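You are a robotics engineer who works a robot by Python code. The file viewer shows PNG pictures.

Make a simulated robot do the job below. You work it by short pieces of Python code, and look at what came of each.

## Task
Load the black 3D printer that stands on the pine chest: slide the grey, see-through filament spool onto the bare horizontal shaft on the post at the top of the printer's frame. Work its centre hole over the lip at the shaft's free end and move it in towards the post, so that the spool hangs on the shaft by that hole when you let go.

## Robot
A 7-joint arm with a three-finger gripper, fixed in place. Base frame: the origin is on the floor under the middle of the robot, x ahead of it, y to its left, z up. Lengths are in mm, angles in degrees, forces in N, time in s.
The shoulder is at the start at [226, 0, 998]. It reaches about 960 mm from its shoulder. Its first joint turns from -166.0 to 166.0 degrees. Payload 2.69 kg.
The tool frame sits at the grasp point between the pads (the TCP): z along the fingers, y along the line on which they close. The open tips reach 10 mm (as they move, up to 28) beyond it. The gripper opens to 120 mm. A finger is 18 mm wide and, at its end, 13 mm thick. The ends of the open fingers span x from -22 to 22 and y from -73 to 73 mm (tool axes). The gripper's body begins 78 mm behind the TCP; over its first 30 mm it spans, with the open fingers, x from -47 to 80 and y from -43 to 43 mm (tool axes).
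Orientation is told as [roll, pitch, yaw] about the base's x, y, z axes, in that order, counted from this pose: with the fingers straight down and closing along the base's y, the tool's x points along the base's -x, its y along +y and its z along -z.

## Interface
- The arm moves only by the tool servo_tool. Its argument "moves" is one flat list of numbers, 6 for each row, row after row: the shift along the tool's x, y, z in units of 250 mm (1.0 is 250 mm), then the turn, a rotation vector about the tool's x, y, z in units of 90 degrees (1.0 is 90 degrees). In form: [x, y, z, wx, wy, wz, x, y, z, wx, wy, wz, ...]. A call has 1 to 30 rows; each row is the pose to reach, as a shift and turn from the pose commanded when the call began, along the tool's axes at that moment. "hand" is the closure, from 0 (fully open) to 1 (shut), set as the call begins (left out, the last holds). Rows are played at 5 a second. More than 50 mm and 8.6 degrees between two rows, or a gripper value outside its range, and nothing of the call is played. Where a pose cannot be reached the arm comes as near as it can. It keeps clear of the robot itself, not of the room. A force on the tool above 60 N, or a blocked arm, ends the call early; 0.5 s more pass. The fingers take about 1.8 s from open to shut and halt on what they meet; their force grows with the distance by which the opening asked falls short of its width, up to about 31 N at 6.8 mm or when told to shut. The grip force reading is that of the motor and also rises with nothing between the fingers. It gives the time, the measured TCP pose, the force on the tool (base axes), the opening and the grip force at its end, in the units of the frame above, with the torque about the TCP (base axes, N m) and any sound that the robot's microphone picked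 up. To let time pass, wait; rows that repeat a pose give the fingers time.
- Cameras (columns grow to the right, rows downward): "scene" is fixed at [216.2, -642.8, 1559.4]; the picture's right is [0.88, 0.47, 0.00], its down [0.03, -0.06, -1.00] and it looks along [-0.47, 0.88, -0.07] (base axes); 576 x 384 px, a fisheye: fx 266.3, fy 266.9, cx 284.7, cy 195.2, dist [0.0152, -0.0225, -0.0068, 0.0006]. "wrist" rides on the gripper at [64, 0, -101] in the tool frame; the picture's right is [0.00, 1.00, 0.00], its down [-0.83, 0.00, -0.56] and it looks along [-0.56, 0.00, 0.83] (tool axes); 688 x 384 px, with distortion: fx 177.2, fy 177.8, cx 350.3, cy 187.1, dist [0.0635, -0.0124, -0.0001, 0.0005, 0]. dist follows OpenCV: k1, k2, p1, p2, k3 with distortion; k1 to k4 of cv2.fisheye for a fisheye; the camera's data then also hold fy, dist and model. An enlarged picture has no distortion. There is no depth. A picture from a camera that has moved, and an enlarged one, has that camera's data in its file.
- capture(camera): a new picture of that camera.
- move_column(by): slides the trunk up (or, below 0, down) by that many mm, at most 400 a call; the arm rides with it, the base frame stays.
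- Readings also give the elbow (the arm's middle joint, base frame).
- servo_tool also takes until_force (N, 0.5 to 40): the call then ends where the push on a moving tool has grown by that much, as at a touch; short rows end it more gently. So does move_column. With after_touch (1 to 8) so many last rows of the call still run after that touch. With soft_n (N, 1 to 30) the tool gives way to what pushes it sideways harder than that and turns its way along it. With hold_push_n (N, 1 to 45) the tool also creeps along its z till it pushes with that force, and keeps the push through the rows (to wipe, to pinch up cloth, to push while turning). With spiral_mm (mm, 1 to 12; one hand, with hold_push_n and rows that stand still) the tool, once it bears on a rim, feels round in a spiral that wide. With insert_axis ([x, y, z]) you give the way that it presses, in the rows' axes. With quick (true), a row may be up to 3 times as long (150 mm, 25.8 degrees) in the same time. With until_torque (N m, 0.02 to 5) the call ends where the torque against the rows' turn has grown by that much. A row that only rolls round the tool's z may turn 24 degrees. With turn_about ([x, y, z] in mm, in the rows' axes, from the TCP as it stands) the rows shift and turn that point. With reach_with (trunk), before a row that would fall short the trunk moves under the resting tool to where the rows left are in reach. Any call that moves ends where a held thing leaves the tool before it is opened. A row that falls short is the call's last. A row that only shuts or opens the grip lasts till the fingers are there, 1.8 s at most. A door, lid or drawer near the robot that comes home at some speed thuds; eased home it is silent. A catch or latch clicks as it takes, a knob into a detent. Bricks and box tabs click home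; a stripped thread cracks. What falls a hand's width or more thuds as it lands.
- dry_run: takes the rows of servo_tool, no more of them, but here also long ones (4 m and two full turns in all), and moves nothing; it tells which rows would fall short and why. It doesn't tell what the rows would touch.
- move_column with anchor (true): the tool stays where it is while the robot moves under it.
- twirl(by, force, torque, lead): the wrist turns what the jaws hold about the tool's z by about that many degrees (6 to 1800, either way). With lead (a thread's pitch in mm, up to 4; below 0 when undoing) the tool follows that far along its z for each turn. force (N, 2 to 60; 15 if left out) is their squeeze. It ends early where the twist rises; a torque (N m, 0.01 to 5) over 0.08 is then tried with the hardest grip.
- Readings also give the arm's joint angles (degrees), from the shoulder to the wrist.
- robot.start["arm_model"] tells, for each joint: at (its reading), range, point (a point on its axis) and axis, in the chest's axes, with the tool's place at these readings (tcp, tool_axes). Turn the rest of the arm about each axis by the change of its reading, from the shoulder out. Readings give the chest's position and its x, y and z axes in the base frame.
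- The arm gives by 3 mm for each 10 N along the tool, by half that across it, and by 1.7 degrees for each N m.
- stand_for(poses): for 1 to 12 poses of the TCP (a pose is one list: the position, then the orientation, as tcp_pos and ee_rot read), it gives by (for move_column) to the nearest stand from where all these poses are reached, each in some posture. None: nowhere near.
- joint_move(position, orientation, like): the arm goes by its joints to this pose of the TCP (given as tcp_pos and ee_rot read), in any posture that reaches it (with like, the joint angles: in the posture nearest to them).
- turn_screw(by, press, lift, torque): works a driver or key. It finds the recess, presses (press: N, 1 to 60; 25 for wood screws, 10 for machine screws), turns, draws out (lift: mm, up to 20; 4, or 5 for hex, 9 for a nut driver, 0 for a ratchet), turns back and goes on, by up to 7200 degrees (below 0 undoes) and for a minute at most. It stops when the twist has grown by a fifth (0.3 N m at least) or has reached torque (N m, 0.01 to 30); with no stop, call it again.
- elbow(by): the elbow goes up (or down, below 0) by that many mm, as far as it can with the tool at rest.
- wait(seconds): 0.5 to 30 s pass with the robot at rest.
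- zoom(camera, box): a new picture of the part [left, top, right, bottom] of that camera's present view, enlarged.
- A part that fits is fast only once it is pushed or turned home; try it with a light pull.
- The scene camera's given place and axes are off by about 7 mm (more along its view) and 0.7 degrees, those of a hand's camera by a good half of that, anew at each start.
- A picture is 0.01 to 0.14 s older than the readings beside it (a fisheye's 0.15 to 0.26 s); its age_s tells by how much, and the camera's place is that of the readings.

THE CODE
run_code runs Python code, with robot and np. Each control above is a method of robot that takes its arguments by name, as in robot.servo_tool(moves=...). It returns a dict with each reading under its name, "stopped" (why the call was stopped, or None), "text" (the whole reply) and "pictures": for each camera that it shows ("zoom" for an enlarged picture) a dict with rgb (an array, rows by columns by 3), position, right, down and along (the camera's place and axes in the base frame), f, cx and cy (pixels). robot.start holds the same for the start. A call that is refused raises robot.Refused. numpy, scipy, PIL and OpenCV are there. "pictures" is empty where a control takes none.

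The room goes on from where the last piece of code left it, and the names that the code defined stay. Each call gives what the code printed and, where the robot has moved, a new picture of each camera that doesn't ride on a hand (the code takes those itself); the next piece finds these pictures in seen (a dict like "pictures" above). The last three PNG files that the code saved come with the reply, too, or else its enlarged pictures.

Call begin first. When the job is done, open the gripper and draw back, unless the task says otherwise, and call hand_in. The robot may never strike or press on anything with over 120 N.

Request:
begin()

```text
The code runs in /workdir/runs/start0.
time_s: 0.0
tcp_pos: [513.1, 4.6, 1102.0]
ee_rot: [0.1, 0.0, 0.0]
ft_force: [-0.1, -0.4, 0.6]
ft_torque: [-0.01, 0.02, 0.04]
gripper_width: 119.9
grasp_force: 0.1
joint angles: [-67.4, 113.1, 44.5, 115.3, 45.5, 115.2, 111.9]
elbow: [371.0, 288.1, 1163.2]
trunk travel left (down, up): [-575.0, 38.0]
chest position: [126.6, -0.7, 997.7]
chest axes: [[1.0, 0.0, 0.0], [0.0, 1.0, 0.0], [0.0, 0.0, 1.0]]
at 0 s; pictures: scene
```

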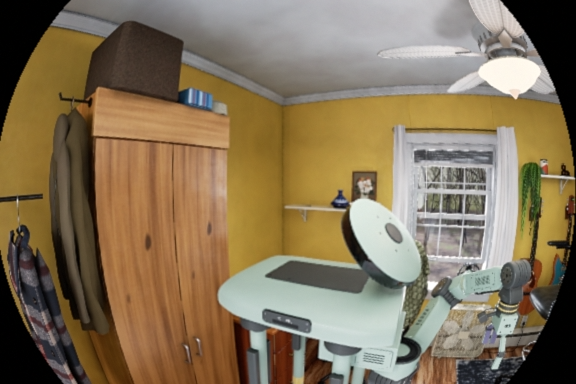

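```python
print({k:v for k,v in robot.start.items() if k not in('pictures',)})
from PIL import Image
r=robot.capture(camera='wrist')
p=r['pictures']['wrist']
print({k:v for k,v in p.items() if k!='rgb'})
Image.fromarray(p['rgb']).resize((1376,768)).save('w.png')
r=robot.zoom(camera='scene',box=[400,220,576,384])
Image.fromarray(r['pictures']['zoom']['rgb']).save('z.png')
```

```text
{'stopped': None, 'text': 'time_s: 0.0\ntcp_pos: [513.1, 4.6, 1102.0]\nee_rot: [0.1, 0.0, 0.0]\nft_force: [-0.1, -0.4, 0.6]\nft_torque: [-0.01, 0.02, 0.04]\ngripper_width: 119.9\ngrasp_force: 0.1\njoint angles: [-67.4, 113.1, 44.5, 115.3, 45.5, 115.2, 111.9]\nelbow: [371.0, 288.1, 1163.2]\ntrunk travel left (down, up): [-575.0, 38.0]\nchest position: [126.6, -0.7, 997.7]\nchest axes: [[1.0, 0.0, 0.0], [0.0, 1.0, 0.0], [0.0, 0.0, 1.0]]', 'time_s': 0.0, 'tcp_pos': [513.1, 4.6, 1102.0], 'ee_rot': [0.1, 0.0, 0.0], 'ft_force': [-0.1, -0.4, 0.6], 'ft_torque': [-0.01, 0.02, 0.04], 'gripper_width': 119.9, 'grasp_force': 0.1, 'joint angles': [-67.4, 113.1, 44.5, 115.3, 45.5, 115.2, 111.9], 'elbow': [371.0, 288.1, 1163.2], 'trunk travel left (down, up)': [-575.0, 38.0], 'chest position': [126.6, -0.7, 997.7], 'chest axes': [[1.0, 0.0, 0.0], [0.0, 1.0, 0.0], [0.0, 0.0, 1.0]], 'arm_model': {'at': [-67.42, 113.06, 44.5, 115.33, 45.46, 115.16, 111.87], 'range': [[-164.0, 164.0], [-66.0, 124.0], [-147.0, 147.0], [2.0, 147.0], [-164.0, 164.0], [-115.0, 115.0], [-172.0, 172.0]], 'point': [[100.0, 0.0, 100.0], [100.0, 0.0, 0.0], [138.2, 91.8, 42.3], [246.2, 287.2, 164.2], [304.4, 209.6, 235.6], [386.9, 4.0, 339.8], [387.0, 4.0, 269.8]], 'axis': [[0.0, 0.0, -1.0], [0.9234, -0.3839, 0.0], [0.3532, 0.8496, 0.3917], [0.764, -0.0203, -0.6449], [0.3369, -0.8399, 0.4255], [0.9281, 0.3724, 0.0002], [0.0003, -0.0003,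 -1.0]], 'slides': [False, False, False, False, False, False, False], 'tcp': [387.0, 4.0, 104.4], 'tool_axes': [[-1.0, 0.0001, -0.0003], [0.0001, 1.0, -0.0003], [0.0003, -0.0003, -1.0]]}}
{'position': array([ 448.4,    3.3, 1204.1]), 'right': array([-5.6e-03,  1.0e+00,  2.0e-04]), 'down': array([0.8313, 0.0045, 0.5559]), 'along': array([ 0.5559,  0.0032, -0.8313]), 'f': 177.2, 'cx': 350.3, 'cy': 187.1, 'fy': 177.8, 'dist': array([ 0.0635, -0.0124, -0.0001,  0.0005,  0.    ]), 'model': 'radial', 'age_s': 0.037}
at 0 s; pictures: w.png, z.png
```

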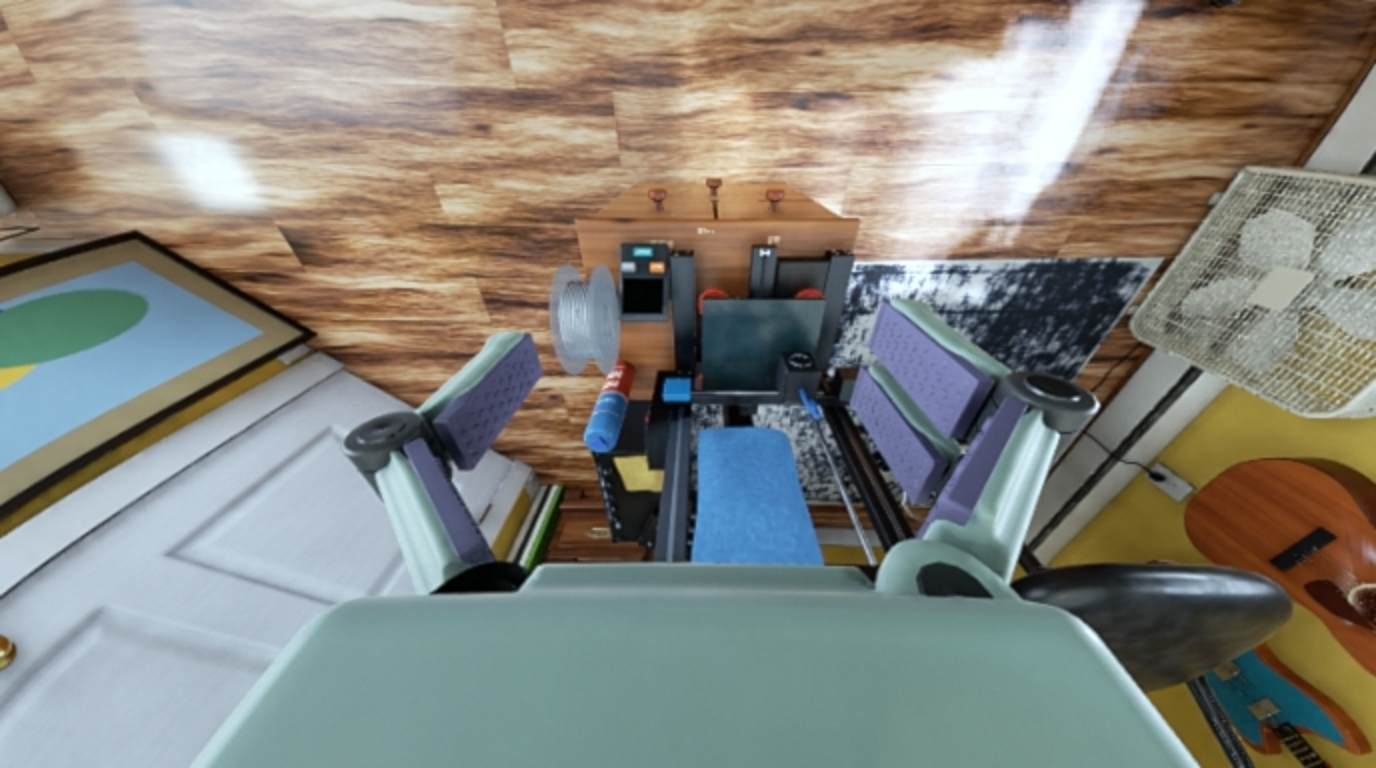

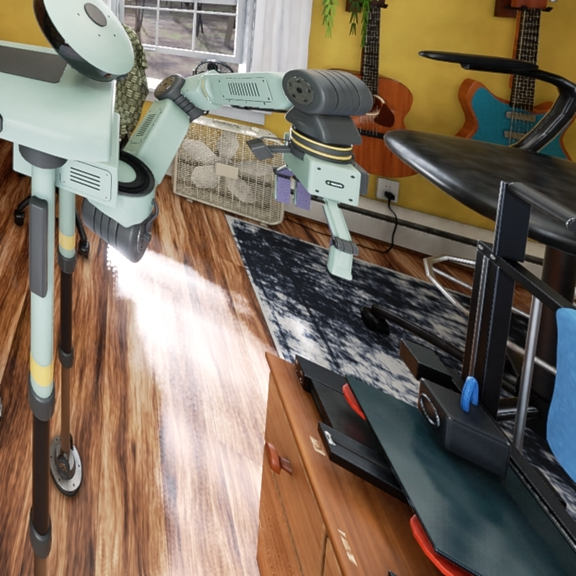

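```python
import cv2, time
from scipy.spatial.transform import Rotation as Rot
def save(p,name,rot=False,s=1):
    im=Image.fromarray(p['rgb'])
    if s!=1: im=im.resize((int(im.width*s),int(im.height*s)),Image.LANCZOS)
    if rot: im=im.rotate(180)
    im.save(name)
def zoom(cam,box,name,rot=False,s=1):
    p=robot.zoom(camera=cam,box=box)['pictures']['zoom']; save(p,name,rot,s); return p
w0=p
z0=zoom('wrist',[260,80,450,290],'a.png',s=1.5)
print({k:v for k,v in z0.items() if k!='rgb'},z0['rgb'].shape)
z1=zoom('wrist',[260,115,345,235],'b.png',s=1.5)
s1=zoom('scene',[490,260,576,384],'c.png',s=1.5)
print({k:v for k,v in s1.items() if k!='rgb'},s1['rgb'].shape)
```

```text
{'position': array([ 448.4,    3.3, 1204.1]), 'right': array([-5.6e-03,  1.0e+00,  2.0e-04]), 'down': array([0.8313, 0.0045, 0.5559]), 'along': array([ 0.5559,  0.0032, -0.8313]), 'f': 330.1, 'cx': 335.7, 'cy': 194.6, 'age_s': 0.037} (382, 688, 3)
{'position': array([ 216.2, -642.8, 1559.4]), 'right': array([0.8833, 0.4689, 0.    ]), 'down': array([ 0.0325, -0.0613, -0.9976]), 'along': array([-0.4678,  0.8811, -0.0694]), 'f': 314.8, 'cx': -99.4, 'cy': -99.4, 'age_s': 0.195} (576, 576, 3)
at 0 s; pictures: a.png, b.png, c.png
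```

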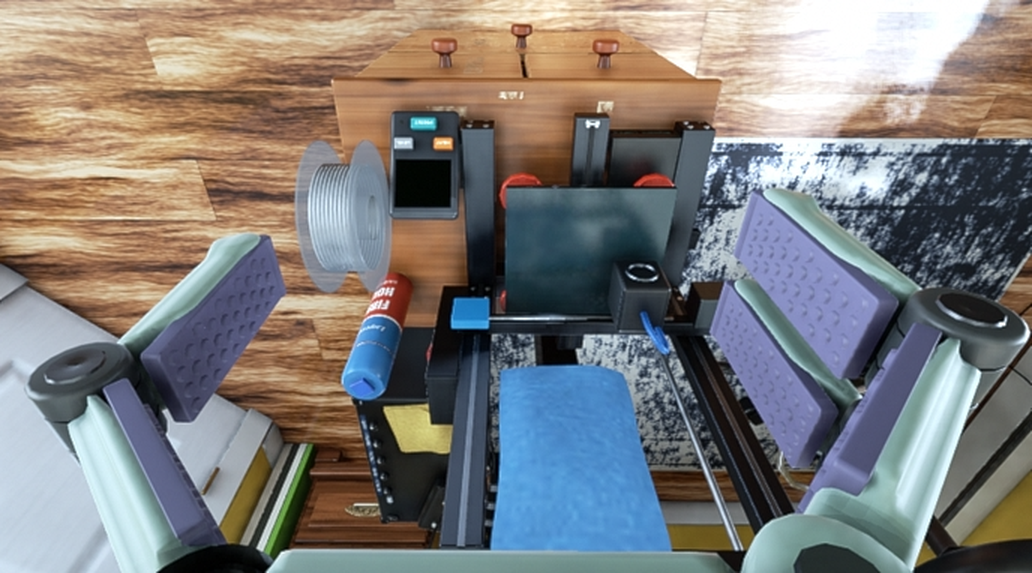

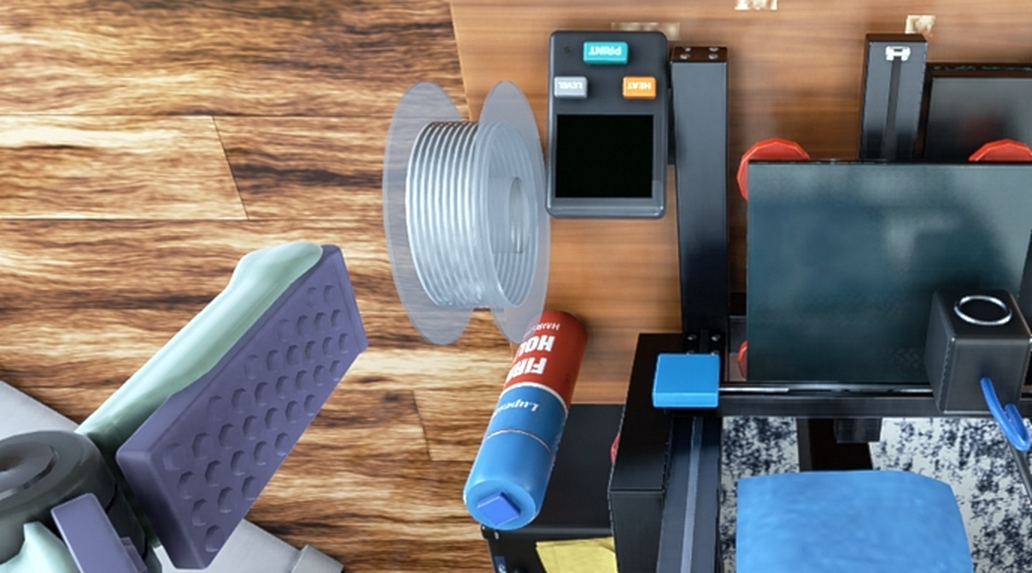

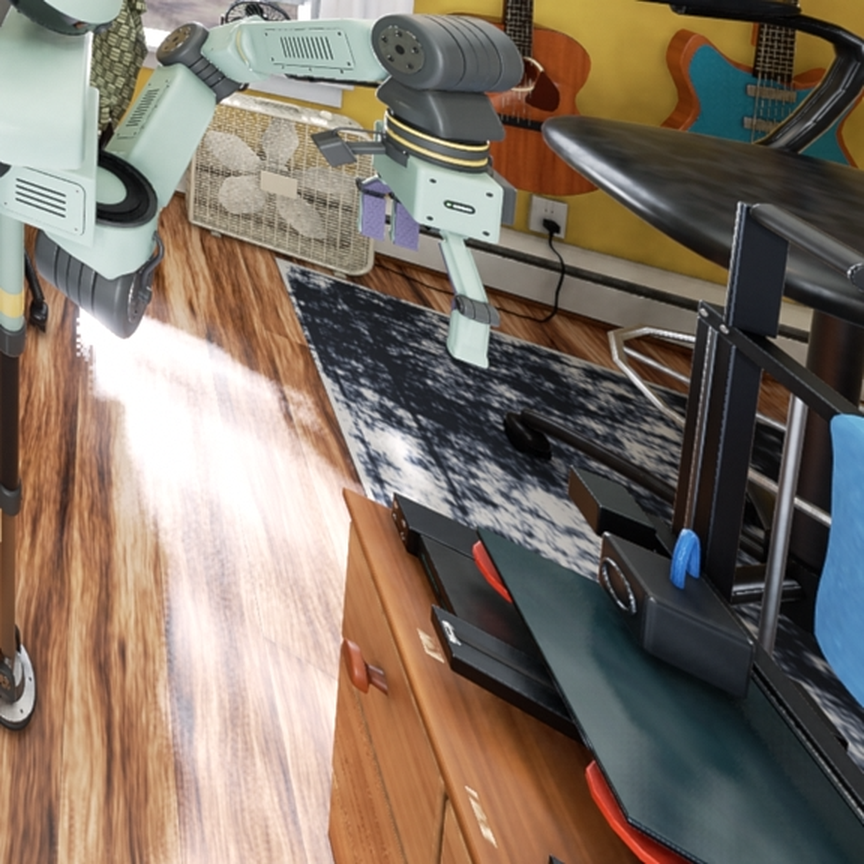

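```python
R0=np.diag([-1.,1,-1])
def e2R(e): return Rot.from_euler('xyz',e,degrees=True).as_matrix()@R0
def R2e(R): return Rot.from_matrix(R@R0.T).as_euler('xyz',degrees=True)
def ray(p,u,v,s=1):
    u=(u+0.5)/s-0.5; v=(v+0.5)/s-0.5
    if 'dist' in p and p.get('model')=='radial':
        K=np.array([[p['f'],0,p['cx']],[0,p['fy'],p['cy']],[0,0,1]])
        x,y=cv2.undistortPoints(np.array([[[u,v]]],float),K,np.array(p['dist']))[0,0]
    elif 'dist' in p:
        K=np.array([[p['f'],0,p['cx']],[0,p['fy'],p['cy']],[0,0,1]])
        x,y=cv2.fisheye.undistortPoints(np.array([[[u,v]]],float),K,np.array(p['dist']))[0,0]
    else:
        x=(u-p['cx'])/p['f']; y=(v-p['cy'])/p['f']
    d=np.array(p['along'])+x*np.array(p['right'])+y*np.array(p['down'])
    return np.array(p['position'],float),d/np.linalg.norm(d)
def tri(*rays):
    A=np.zeros((3,3));b=np.zeros(3)
    for o,d in rays:
        M=np.eye(3)-np.outer(d,d);A+=M;b+=M@o
    X=np.linalg.solve(A,b)
    return X.round(1),[round(float(np.linalg.norm(np.cross(X-o,d))),1) for o,d in rays]
def hit(r,ax,val):
    o,d=r; return (o+d*(val-o[ax])/d[ax]).round(1)
def proj(p,X,s=1):
    X=np.atleast_2d(X)-np.array(p['position'])
    x=X@p['right']/(X@p['along']);y=X@p['down']/(X@p['along'])
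    if 'dist' in p and p.get('model')=='radial':
        k=p['dist'];r2=x*x+y*y;g=1+k[0]*r2+k[1]*r2*r2
        x,y=x*g+2*k[2]*x*y+k[3]*(r2+2*x*x),y*g+k[2]*(r2+2*y*y)+2*k[3]*x*y
    uv=np.stack([p['f']*x+p['cx'],p.get('fy',p['f'])*y+p['cy']],1)
    return (uv+0.5)*s-0.5
print('chest corner',tri(ray(z0,722,79,1.5),ray(s1,343,490,1.5)))
print('bed corner',tri(ray(z0,676,187,1.5),ray(s1,478,531,1.5)))
print('hotend fan',tri(ray(z0,643,272,1.5),ray(s1,619,586,1.5)))
print('tube top',tri(ray(z0,663,350,1.5),ray(s1,687,532,1.5)))
print('knob',tri(ray(z0,605,47,1.5),ray(s1,355,665,1.5)))
for x in (750,800,850):
    print(x,hit(ray(s1,752,212,1.5),0,x),hit(ray(s1,860,275,1.5),0,x),hit(ray(s1,702,305,1.5),0,x))
```

```text
chest corner (array([568.8, 273.5, 548.9]), [0.8, 0.8])
bed corner (array([666. , 204.8, 657.7]), [0.3, 0.3])
hotend fan (array([749.6, 167.6, 710.3]), [0.1, 0.1])
tube top (array([792.1, 175. , 799.6]), [0.1, 0.1])
knob (array([543.8, 142. , 458.7]), [1.1, 1.1])
750 [ 750.   100.1 1202. ] [ 750.    30.8 1203.8] [ 750.   127.6 1084.2]
800 [ 800.   169.7 1168.5] [ 800.    93.9 1170.5] [ 800.   199.8 1039.7]
850 [ 850.   239.3 1135. ] [ 850.   157.  1137.2] [850.  272.  995.2]
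at 0 s; pictures: none, as the robot has not moved
```

```python
S={'pos':np.array(robot.start['tcp_pos']),'R':e2R(robot.start['ee_rot'])}
def upd(r):
    S['pos']=np.array(r['tcp_pos']);S['R']=e2R(r['ee_rot']);S['last']=r
def show(r):
    print('t',r['time_s'],'pos',r['tcp_pos'],'rot',r['ee_rot'],'F',r['ft_force'],'T',r['ft_torque'],'w',r['gripper_width'],'g',r['grasp_force'],'\n  J',r.get('joint angles'),'elbow',r.get('elbow'),'trunk',r.get('trunk travel left (down, up)'),'stopped',r['stopped'])
    for l in r['text'].split('\n'):
        if not l.startswith(('time_s','tcp_pos','ee_rot','ft_','gripper_w','grasp_f','joint a','elbow:','trunk t','chest ')): print('  >',l)
def rows_to(pos,R,step=30,astep=6,hold=0):
    d=S['R'].T@(np.array(pos,float)-S['pos']); w=Rot.from_matrix(S['R'].T@R).as_rotvec(degrees=True)
    n=int(max(1,np.ceil(np.linalg.norm(d)/step),np.ceil(np.linalg.norm(w)/astep)))
    rows=[np.r_[d*i/n/250,w*i/n/90] for i in range(1,n+1)]
    rows+= [rows[-1]]*hold
    return rows
def flat(rows): return [float(x) for x in np.concatenate(rows)]
def dry(pos,e):
    R=e2R(e) if np.ndim(e)==1 else e
    print(robot.dry_run(moves=flat(rows_to(pos,R,50,8)))['text'])
def go(pos,e=None,step=30,astep=6,hold=0,quiet=False,**kw):
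    R=S['R'] if e is None else (e2R(e) if np.ndim(e)==1 else e)
    rows=rows_to(pos,R,step,astep,hold)
    assert len(rows)<=30,len(rows)
    r=robot.servo_tool(moves=flat(rows),**kw);upd(r)
    if not quiet: show(r)
    return r
def cap(name=None,rot=False,s=2):
    p=robot.capture(camera='wrist')['pictures']['wrist']
    p['tcp']=S['pos'].copy();p['R']=S['R'].copy()
    if name: save(p,name,rot,s)
    return p
dry([600,30,1180],[0,-50,0])
dry([560,30,1180],[0,-50,0])
```

```text
every row is in reach
every row is in reach
at 0 s; pictures: scene
```

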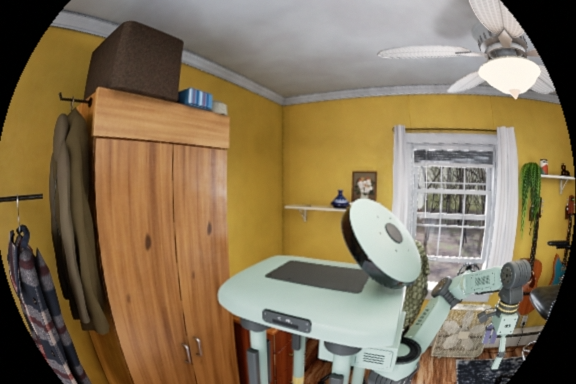

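```python
go([620,30,1200],[0,-50,0])
w1=cap('w.png',rot=True)
print(w1['position'],w1['along'])
```

```text
t 2.3 pos [618.1, 29.5, 1201.4] rot [-0.2, -49.8, 0.0] F [0.2, -0.4, 0.1] T [-0.01, -0.01, 0.02] w 119.9 g 0.1 
  J [-75.6, 110.9, 33.3, 121.0, 82.6, 95.8, 123.3] elbow [328.3, 309.5, 1154.6] trunk [-575.0, 38.0] stopped None
  > joints allow a turn about the tool's z of: [50.0, -90.0]
[ 499.7   30.3 1218. ] [ 0.9938 -0.0022 -0.1112]
at 2 s; pictures: scene, w.png
```

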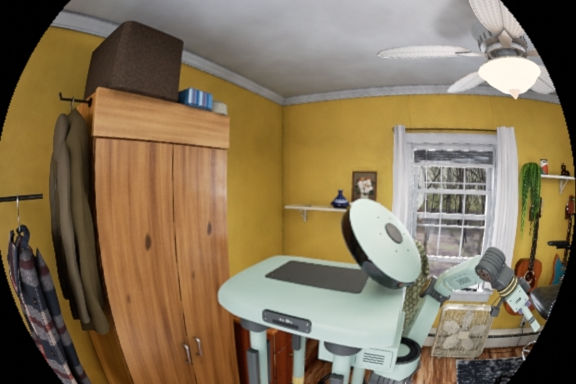

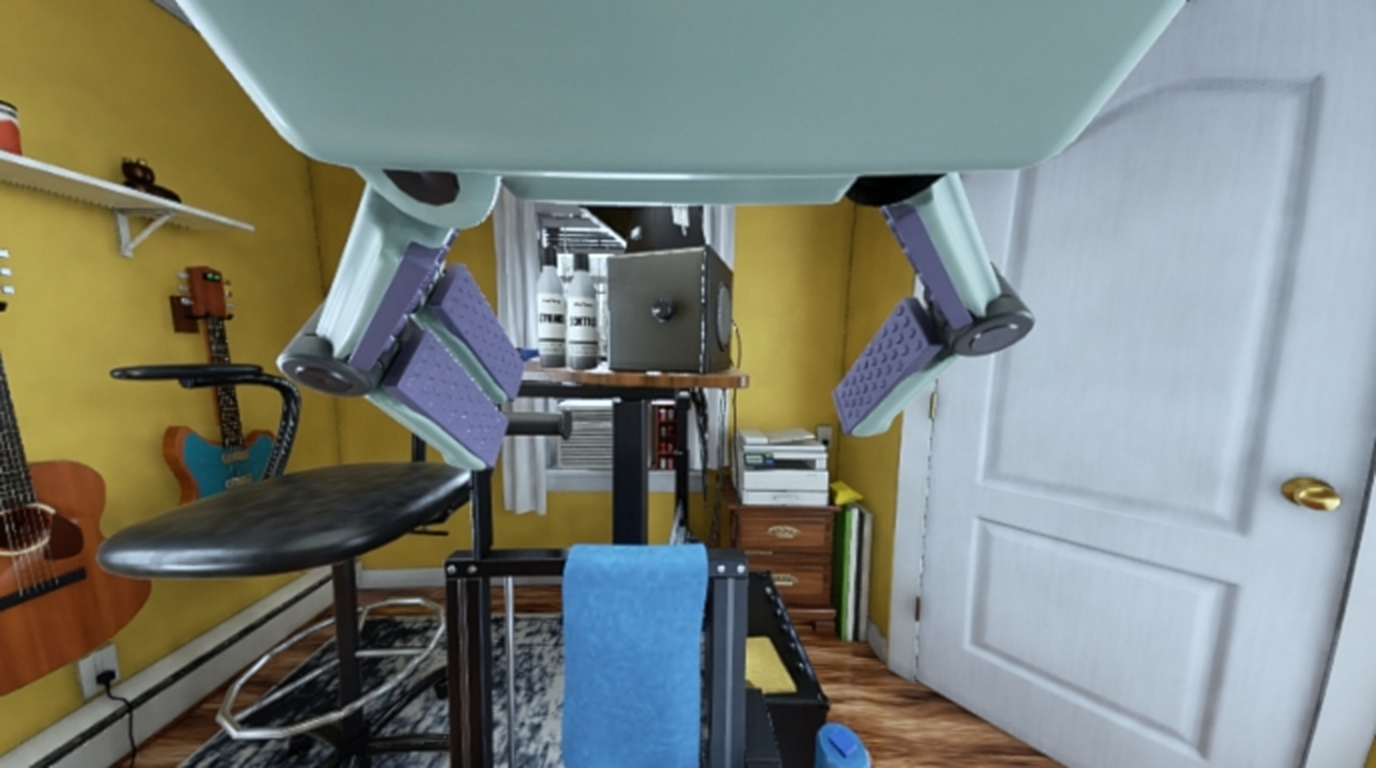

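```python
zA=zoom('wrist',[380,145,470,195],'a.png',s=1.5)
go([640,140,1180],[0,-50,0])
w2=cap('w.png',rot=True)
zB=zoom('wrist',[300,120,420,200],'b.png',s=1.5)
```

```text
t 3.6 pos [639.7, 139.1, 1179.0] rot [0.3, -50.3, -0.3] F [-0.5, 0.0, 0.4] T [0.03, 0.0, -0.01] w 119.9 g 0.1 
  J [-82.7, 99.4, 35.4, 118.5, 87.4, 94.1, 139.7] elbow [293.0, 346.2, 1083.6] trunk [-575.0, 38.0] stopped None
  > joints allow a turn about the tool's z of: [30.0, -310.0]
at 4 s; pictures: scene, a.png, w.png, b.png
```

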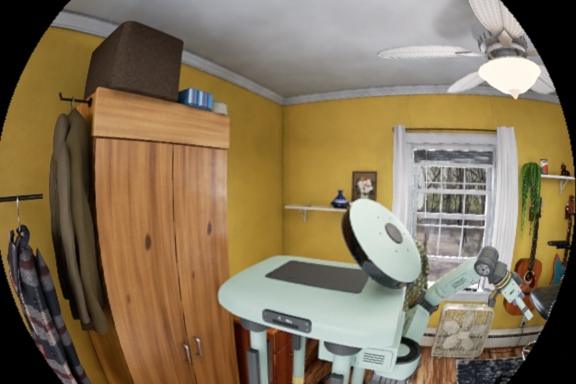

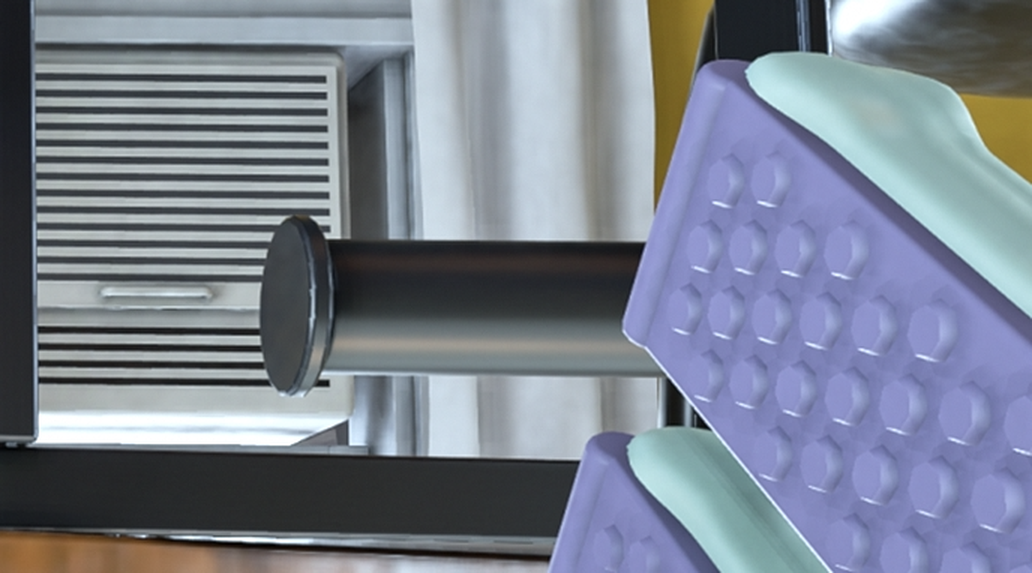

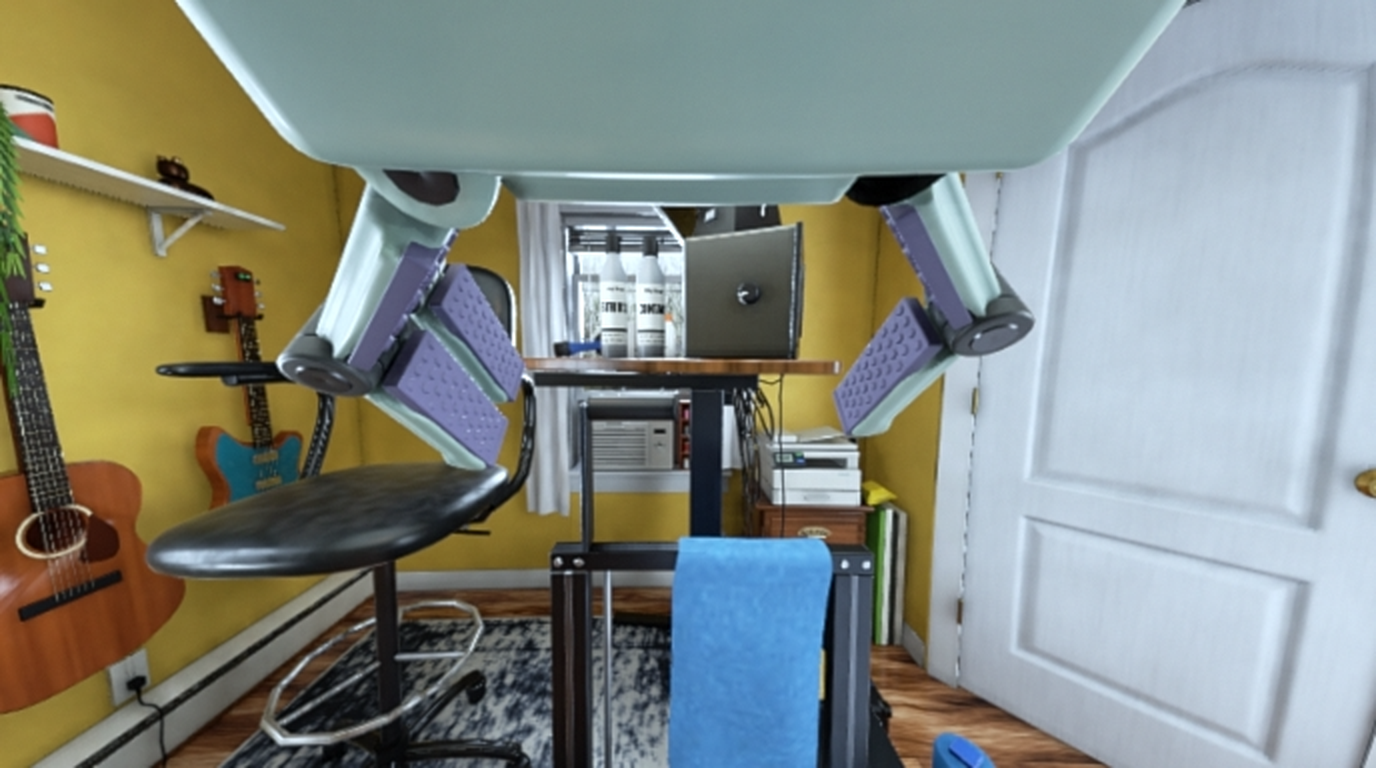

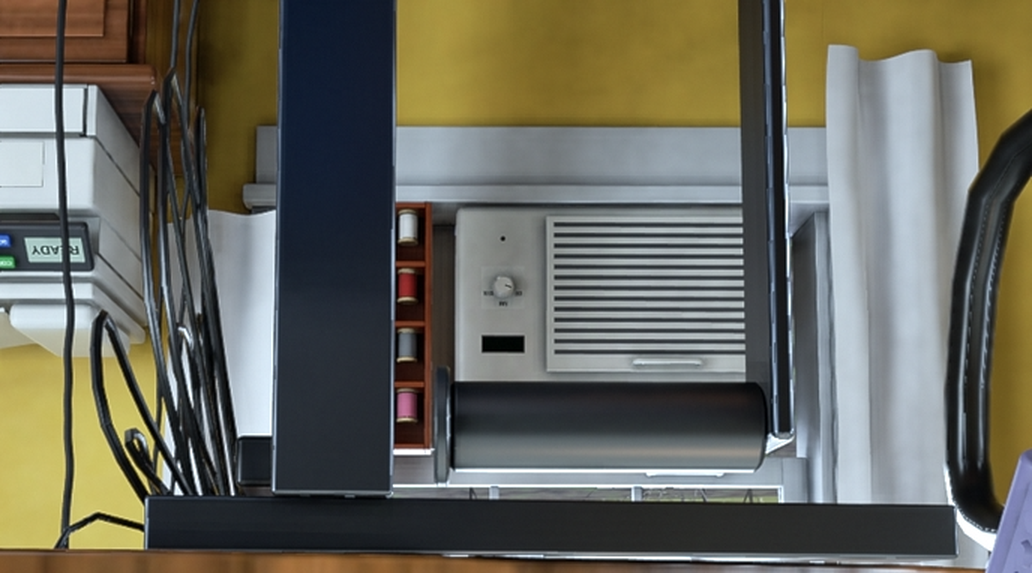

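```python
lip,e=tri(ray(zA,288,306,1.5),ray(zB,435,425,1.5));print(lip,e)
x=lip[0]
for u,v in[(440,366),(440,484),(455,381),(455,469),(755,382),(755,470),(757,426),(435,425),(450,425)]: print((u,v),hit(ray(zB,u,v,1.5),0,x))
print('scene',hit(ray(s1,862,275,1.5),0,x))
# screws on top bar
def rr(p,u,v): return ray(p,1375-u,767-v,2)
print(tri(rr(w1,451,570),rr(w2,559,562)),tri(rr(w1,741,569),rr(w2,866,565)))
print(tri(rr(w1,571,546),rr(w2,681,538)),tri(rr(w1,703,546),rr(w2,822,540)))
go([700,140,1290],[0,-20,0])
w3=cap('w.png',rot=True)
uv=proj(w3,lip)[0];print(uv)
zC=zoom('wrist',[uv[0]-40,uv[1]-40,uv[0]+100,uv[1]+40],'b.png',s=1.5)
```

```text
[ 848.7  135.8 1146.6] [1.0, 1.0]
(440, 366) [ 848.7  137.  1130.2]
(440, 484) [ 848.7  137.  1161. ]
(455, 381) [ 848.7  140.8 1134.1]
(455, 469) [ 848.7  140.8 1157.1]
(755, 382) [ 848.7  218.6 1134.3]
(755, 470) [ 848.7  218.1 1157.3]
(757, 426) [ 848.7  218.9 1145.9]
(435, 425) [ 848.7  135.7 1145.7]
(450, 425) [ 848.7  139.6 1145.7]
scene [ 848.7  154.1 1139.2]
(array([ 832.9,  243.9, 1006.7]), [0.5, 0.5]) (array([ 841.3,  -39.4, 1000.8]), [0.4, 0.4])
(array([ 843. ,  132.2, 1023.2]), [0.5, 0.5]) (array([ 847.3,   -1.4, 1020.7]), [0.6, 0.6])
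t 5.3 pos [692.4, 140.3, 1276.0] rot [-0.3, -23.9, -0.1] F [0.6, -0.6, -0.7] T [-0.01, 0.02, -0.04] w 119.9 g 0.1 
  J [-62.4, 123.7, 47.3, 69.0, 76.1, 115.2, 155.9] elbow [382.1, 239.9, 1217.6] trunk [-575.0, 38.0] stopped None
  > out of reach, approached as far as the arm can: row 6 (row 6: joint 2, 6 at its end (1 is at the shoulder); short by 18.0 mm and 4.0 degrees)
  > joints allow a turn about the tool's z of: [10.0, -320.0]
[347.36793295 171.0698879 ]
at 5 s; pictures: scene, w.png, b.png
```

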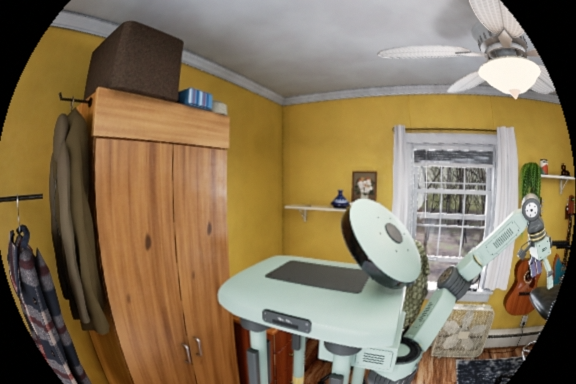

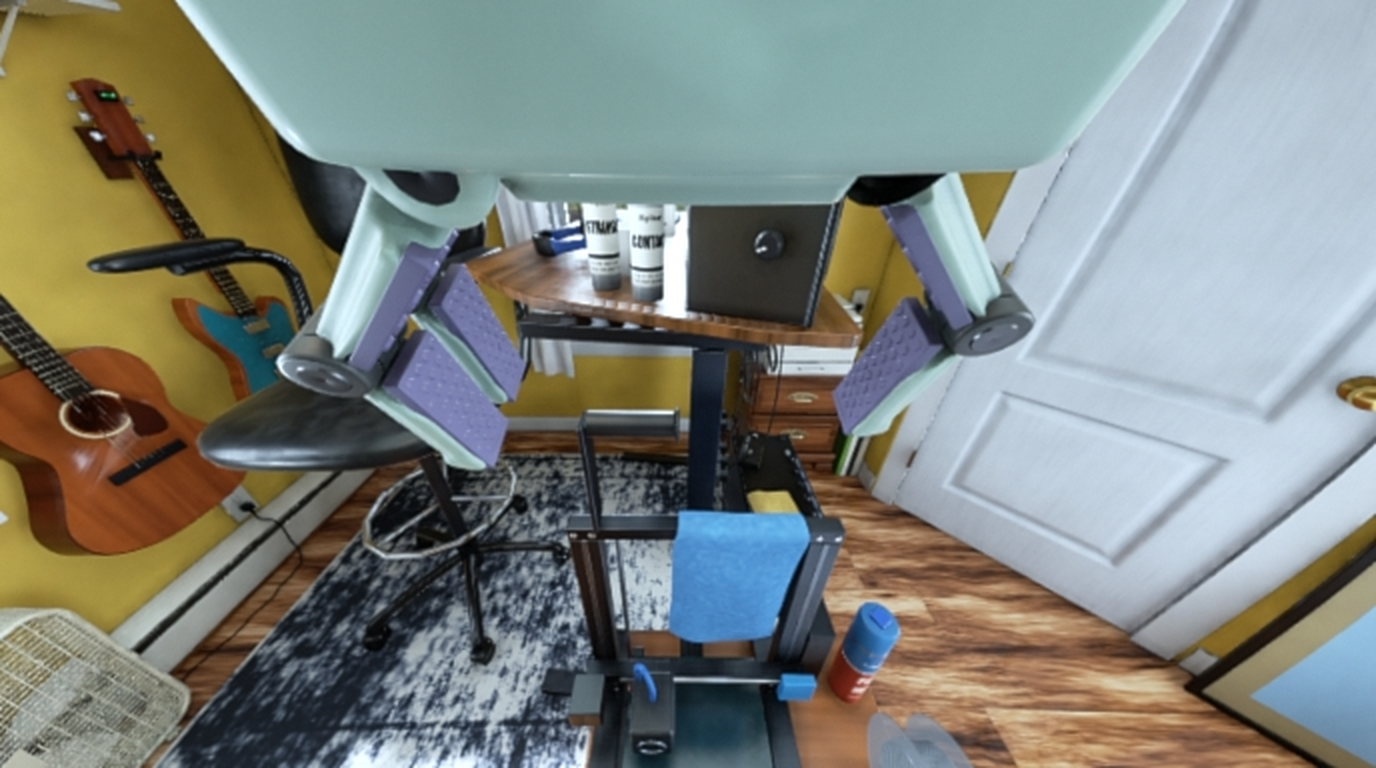

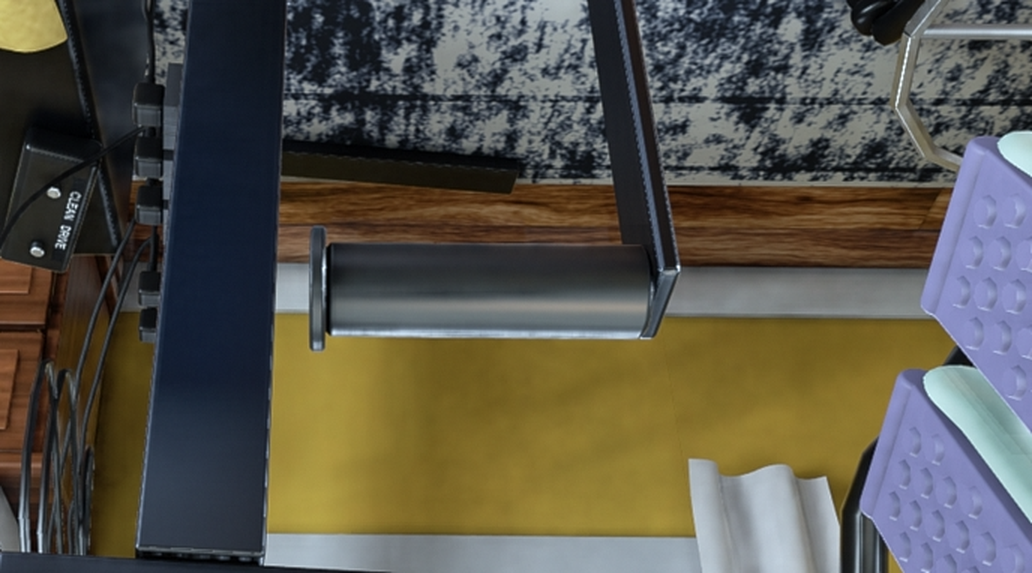

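```python
print(tri(ray(zA,288,306,1.5),ray(zB,435,425,1.5),ray(zC,310,288,1.5)))
print(tri(ray(zB,435,425,1.5),ray(zC,310,288,1.5)))
print(tri(ray(zB,757,426,1.5),ray(zC,641,291,1.5)))
print(tri(rr(w1,451,570),rr(w2,559,562),rr(w3,575,535)),tri(rr(w1,741,569),rr(w2,866,565),rr(w3,836,540)))
# spool from first view
for z in (649,):
  for u,v in[(518,212),(428,212)]: print(hit(ray(z1,u,v,1.5),2,z))
print('can top',tri(ray(z1,495,508,1.5),rr(w3,880,618)))
print('can base',hit(ray(z1,557,330,1.5),2,549))
print('panel',[hit(ray(z1,u,v,1.5),2,590) for u,v in[(550,35),(548,215),(665,215)]])
dry([560,-100,1000],[0,-15,0])
```

```text
(array([ 850.3,  136.4, 1146.3]), [0.9, 1.2, 0.7])
(array([ 851.7,  136.4, 1145.2]), [0.7, 0.7])
(array([ 851.9,  220.2, 1145.4]), [0.5, 0.5])
(array([ 839.5,  247.2, 1002.8]), [0.8, 1.3, 0.6]) (array([ 838.7,  -37.1, 1001.7]), [2.1, 1.0, 3.0])
[ 708.2 -155.   649. ]
[ 708.6 -218.6  649. ]
can top (array([ 876.9, -167.4,  770.1]), [1.0, 1.0])
can base [ 872.2 -164.5  549. ]
panel [array([ 601.4, -130.6,  590. ]), array([ 738.3, -148.6,  590. ]), array([737.8, -56.9, 590. ])]
every row is in reach
at 5 s; pictures: scene
```

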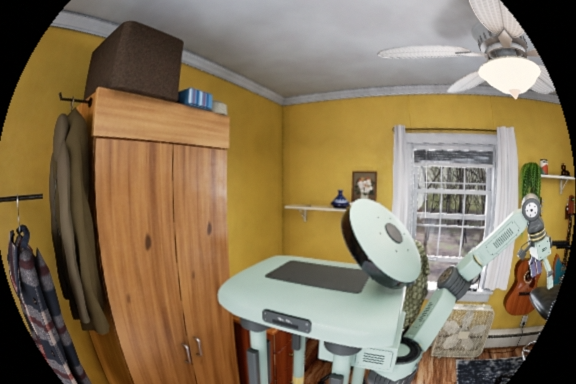

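```python
go([600,-50,1130],[0,-15,0])
r=robot.move_column(by=-200);upd(r);show(r)
go([600,-185,880],[0,-10,0])
w4=cap('w.png',rot=True)
uv=proj(w4,[708,-187,649])[0];print(uv)
zD=zoom('wrist',[uv[0]-110,uv[1]-75,uv[0]+110,uv[1]+75],'b.png',s=1.5)
```

```text
t 7.5 pos [602.5, -50.9, 1124.8] rot [0.1, -15.3, 0.7] F [-0.3, -0.3, 0.8] T [-0.02, 0.03, 0.0] w 119.9 g 0.1 
  J [-58.6, 119.0, 49.6, 109.0, 61.1, 106.7, 114.1] elbow [408.0, 244.8, 1192.3] trunk [-575.0, 38.0] stopped None
  > joints allow a turn about the tool's z of: [60.0, -290.0]
t 10.5 pos [602.1, -49.4, 925.6] rot [0.0, -15.2, 0.6] F [0.2, -0.2, -0.2] T [-0.04, -0.02, 0.0] w 119.9 g 0.1 
  J [-58.8, 119.4, 49.8, 108.7, 60.7, 106.3, 114.5] elbow [406.7, 244.0, 994.5] trunk [-375.0, 238.0] stopped None
t 12.0 pos [601.7, -185.9, 882.0] rot [0.5, -9.9, -0.1] F [0.1, -0.9, 0.8] T [-0.02, 0.01, -0.02] w 119.9 g 0.0 
  J [-34.8, 120.4, 61.4, 104.6, 62.2, 104.8, 99.5] elbow [492.1, 149.2, 993.8] trunk [-375.0, 238.0] stopped None
  > joints allow a turn about the tool's z of: [70.0, -270.0]
[349.32676191 144.89584506]
at 12 s; pictures: scene, w.png, b.png
```

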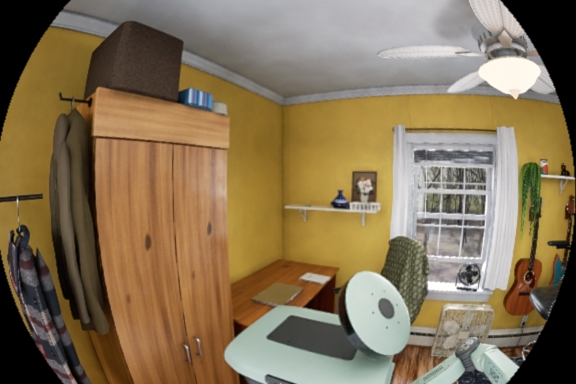

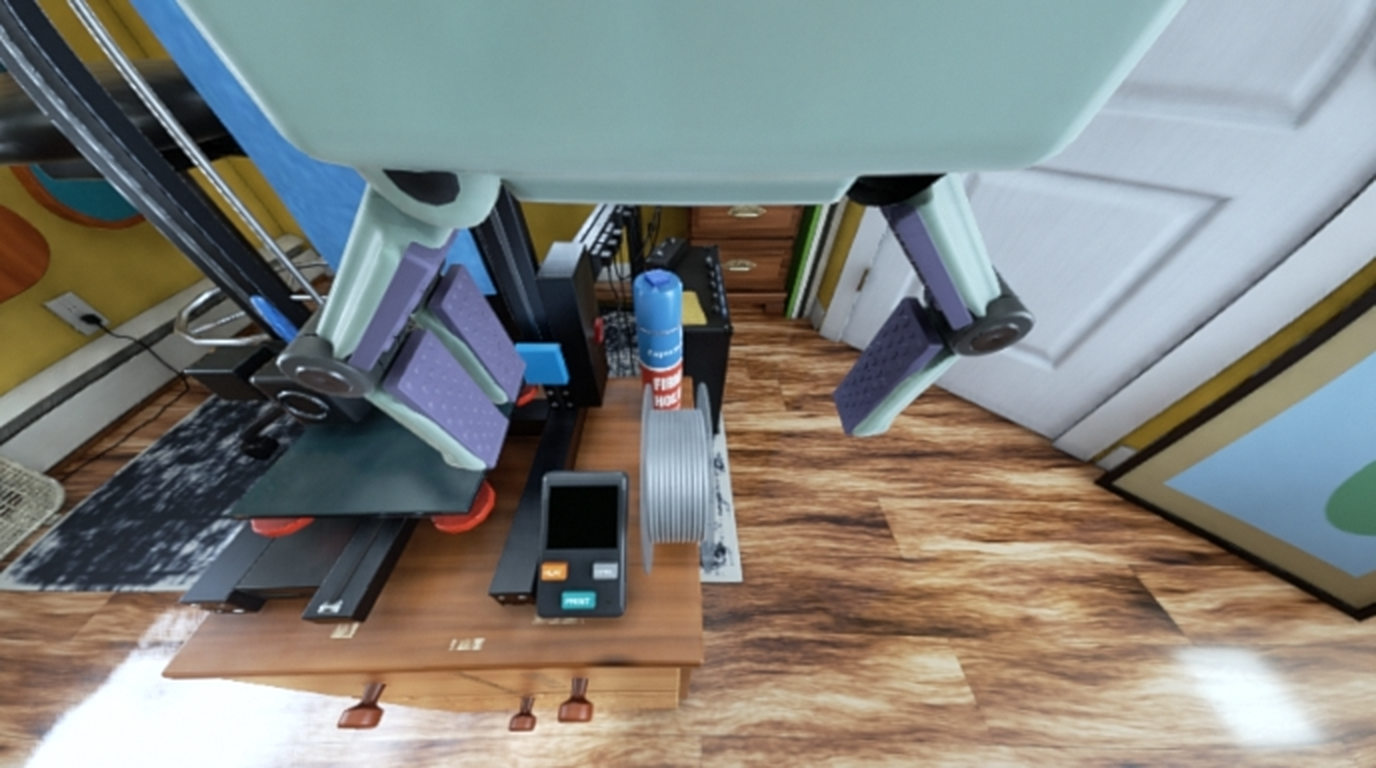

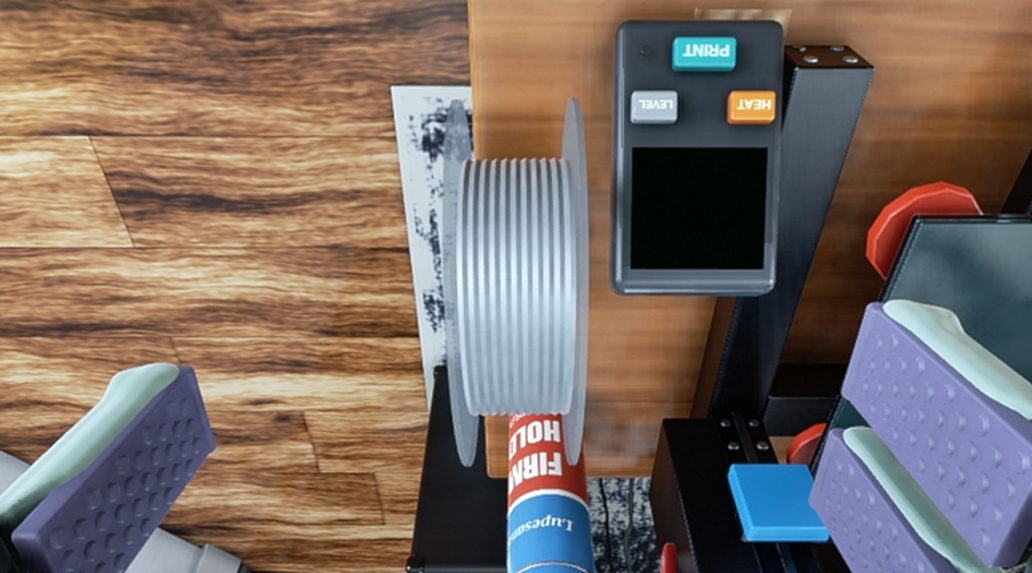

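```python
dry([640,-340,840],[25,-10,0])
go([640,-340,840],[25,-10,0])
w5=cap('w.png',rot=True)
uv=proj(w5,[708,-187,649])[0];print(uv)
zE=zoom('wrist',[uv[0]-110,uv[1]-75,uv[0]+110,uv[1]+75],'b.png',s=1.5)
```

```text
would fall short: row 4 (row 4: joint 2, 6 at its end (1 is at the shoulder); short by 35.0 mm and 5.0 degrees; another posture of the arm reaches the last pose; with reach_with the robot looks for a place from which the rows are in reach)
t 13.6 pos [630.8, -310.7, 846.3] rot [19.4, -10.0, -0.3] F [-0.5, -0.3, 0.9] T [-0.04, 0.01, 0.0] w 119.9 g 0.1 
  J [0.6, 123.2, 86.9, 80.3, 70.1, 115.9, 98.1] elbow [525.4, -39.7, 999.6] trunk [-375.0, 238.0] stopped None
  > out of reach, approached as far as the arm can: row 5 (row 5: joint 2, 6 at its end (1 is at the shoulder); short by 7.0 mm and 1.0 degrees)
  > joints allow a turn about the tool's z of: [70.0, -270.0]
[375.26160086 135.4890013 ]
at 14 s; pictures: scene, w.png, b.png
```

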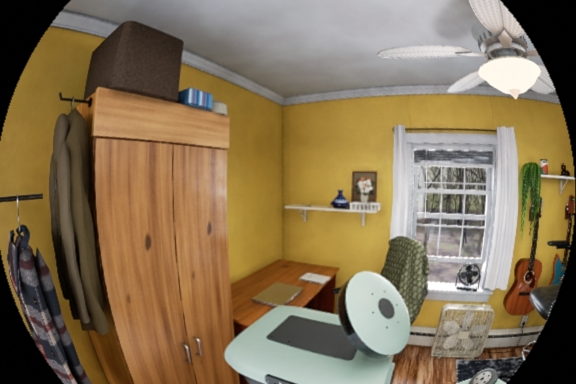

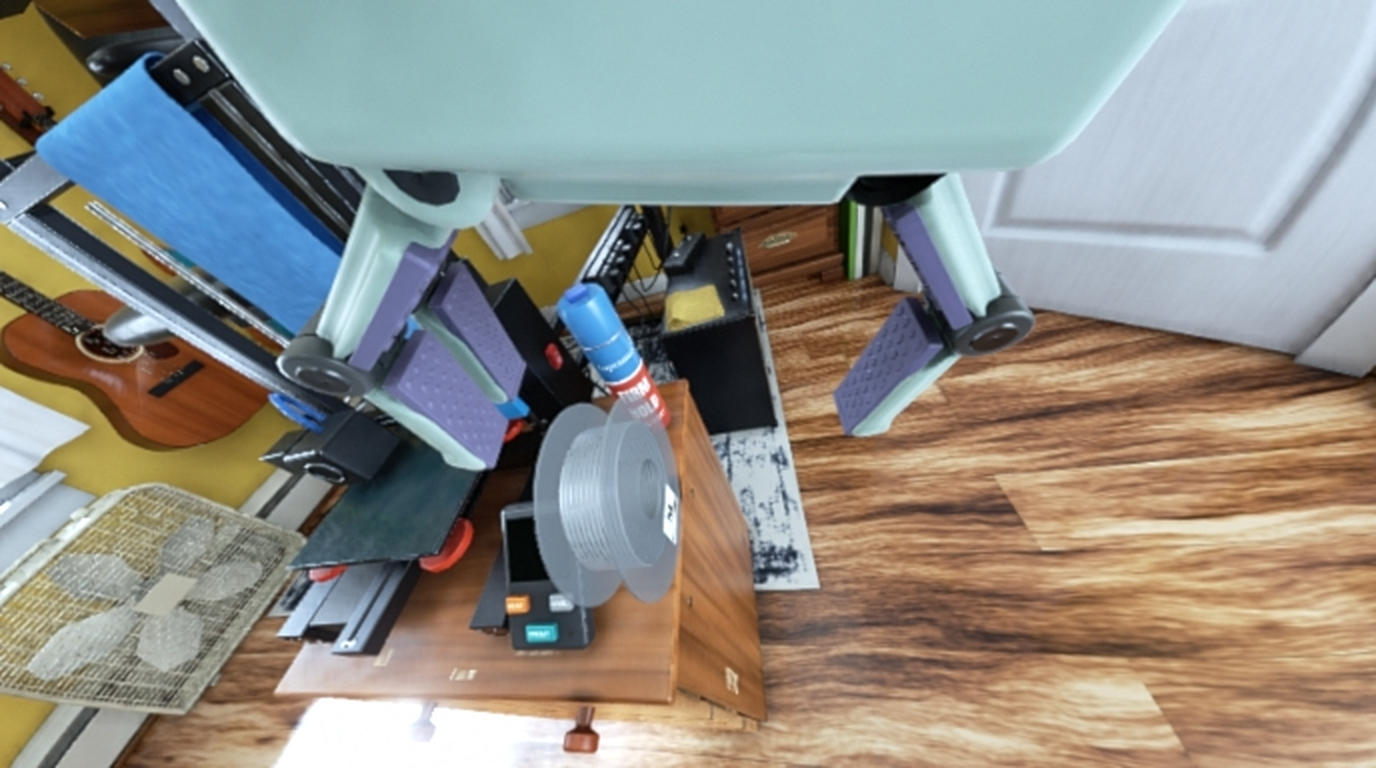

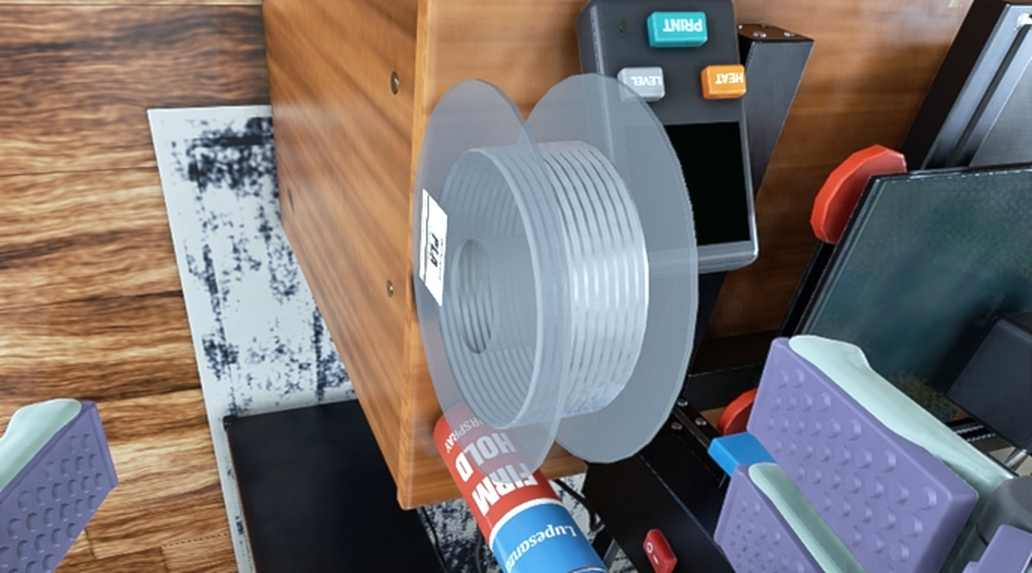

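```python
from scipy.optimize import least_squares
def circ(c,a,R,n=720):
    a=a/np.linalg.norm(a);u=np.cross(a,[0,0,1.]);u/=np.linalg.norm(u);v=np.cross(a,u)
    t=np.linspace(0,2*np.pi,n,endpoint=False)
    return c+R*(np.outer(np.cos(t),u)+np.outer(np.sin(t),v))
def dist_curve(P,pts):
    A=P;B=np.roll(P,-1,0);D=B-A;out=[]
    for q in pts:
        t=np.clip(((q-A)*D).sum(1)/(D*D).sum(1),0,1);E=q-(A+D*t[:,None]);d=np.linalg.norm(E,axis=1);i=d.argmin()
        out.append(d[i]*np.sign(D[i,0]*E[i,1]-D[i,1]*E[i,0]))
    return out
obs=[(zE,-1,[(470,79),(500,92),(528,130),(570,260),(557,420),(440,100),(420,150),(420,330)]),
     (zE,1,[(585,73),(550,90),(640,95),(678,160),(697,260),(685,360),(650,440),(605,463),(570,452)]),
     (zD,-1,[(458,99),(443,220),(447,350),(468,467)]),
     (zD,1,[(573,97),(588,220),(587,350),(573,465)]),
     (z1,-1,[(425,81),(395,110),(383,190),(395,280),(443,345),(460,110)]),
     (z1,1,[(507,81),(485,105),(535,125),(550,230),(545,300)])]
def res(q):
    c=q[:3];a=np.array([-np.sin(q[3]),np.cos(q[3]),0]);o=[]
    for p,s,pts in obs: o+=dist_curve(proj(p,circ(c+s*a*q[5]/2,a,q[4]),1.5),np.array(pts,float))
    return np.array(o)
f=least_squares(res,[708,-187,649,0,100,62]);q=f.x;print(q.round(2),np.degrees(q[3]),f.fun.round(1))
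def overlay(p,curves,name,s=1.5):
    im=np.array(Image.fromarray(p['rgb']).resize((int(p['rgb'].shape[1]*s),int(p['rgb'].shape[0]*s)),Image.LANCZOS))
    for C,col in curves:
        P=proj(p,C,s); cv2.polylines(im,[np.round(P*8).astype(np.int32)],True,col,1,cv2.LINE_AA,3)
    Image.fromarray(im).save(name)
c=q[:3];a=np.array([-np.sin(q[3]),np.cos(q[3]),0])
cur=[(circ(c+s*a*q[5]/2,a,R),col) for s in(-1,1) for R,col in((q[4],(255,0,0)),(27,(0,255,0)),(68,(255,255,0)))]
overlay(zE,cur,'a.png');overlay(zD,cur,'b.png');overlay(z1,cur,'c.png')
```

```text
[ 7.1296e+02 -1.8484e+02  6.4952e+02  2.0000e-02  9.2810e+01  5.5810e+01] 0.9415372488425375 [ 2.1  1.8  0.3 -6.1  0.4  0.7 -0.3 -0.3  1.3  0.5 -1.1 -1.5 -1.3  2.3
 -0.3  0.3 -0.1 -2.1  6.1  6.1  0.6 -1.8  2.2  2.1 -1.2  1.2 -1.  -1.8
 -3.  -3.5  6.4  0.5 -0.6  2.4  3.3  2.8]
at 14 s; pictures: a.png, b.png, c.png
```

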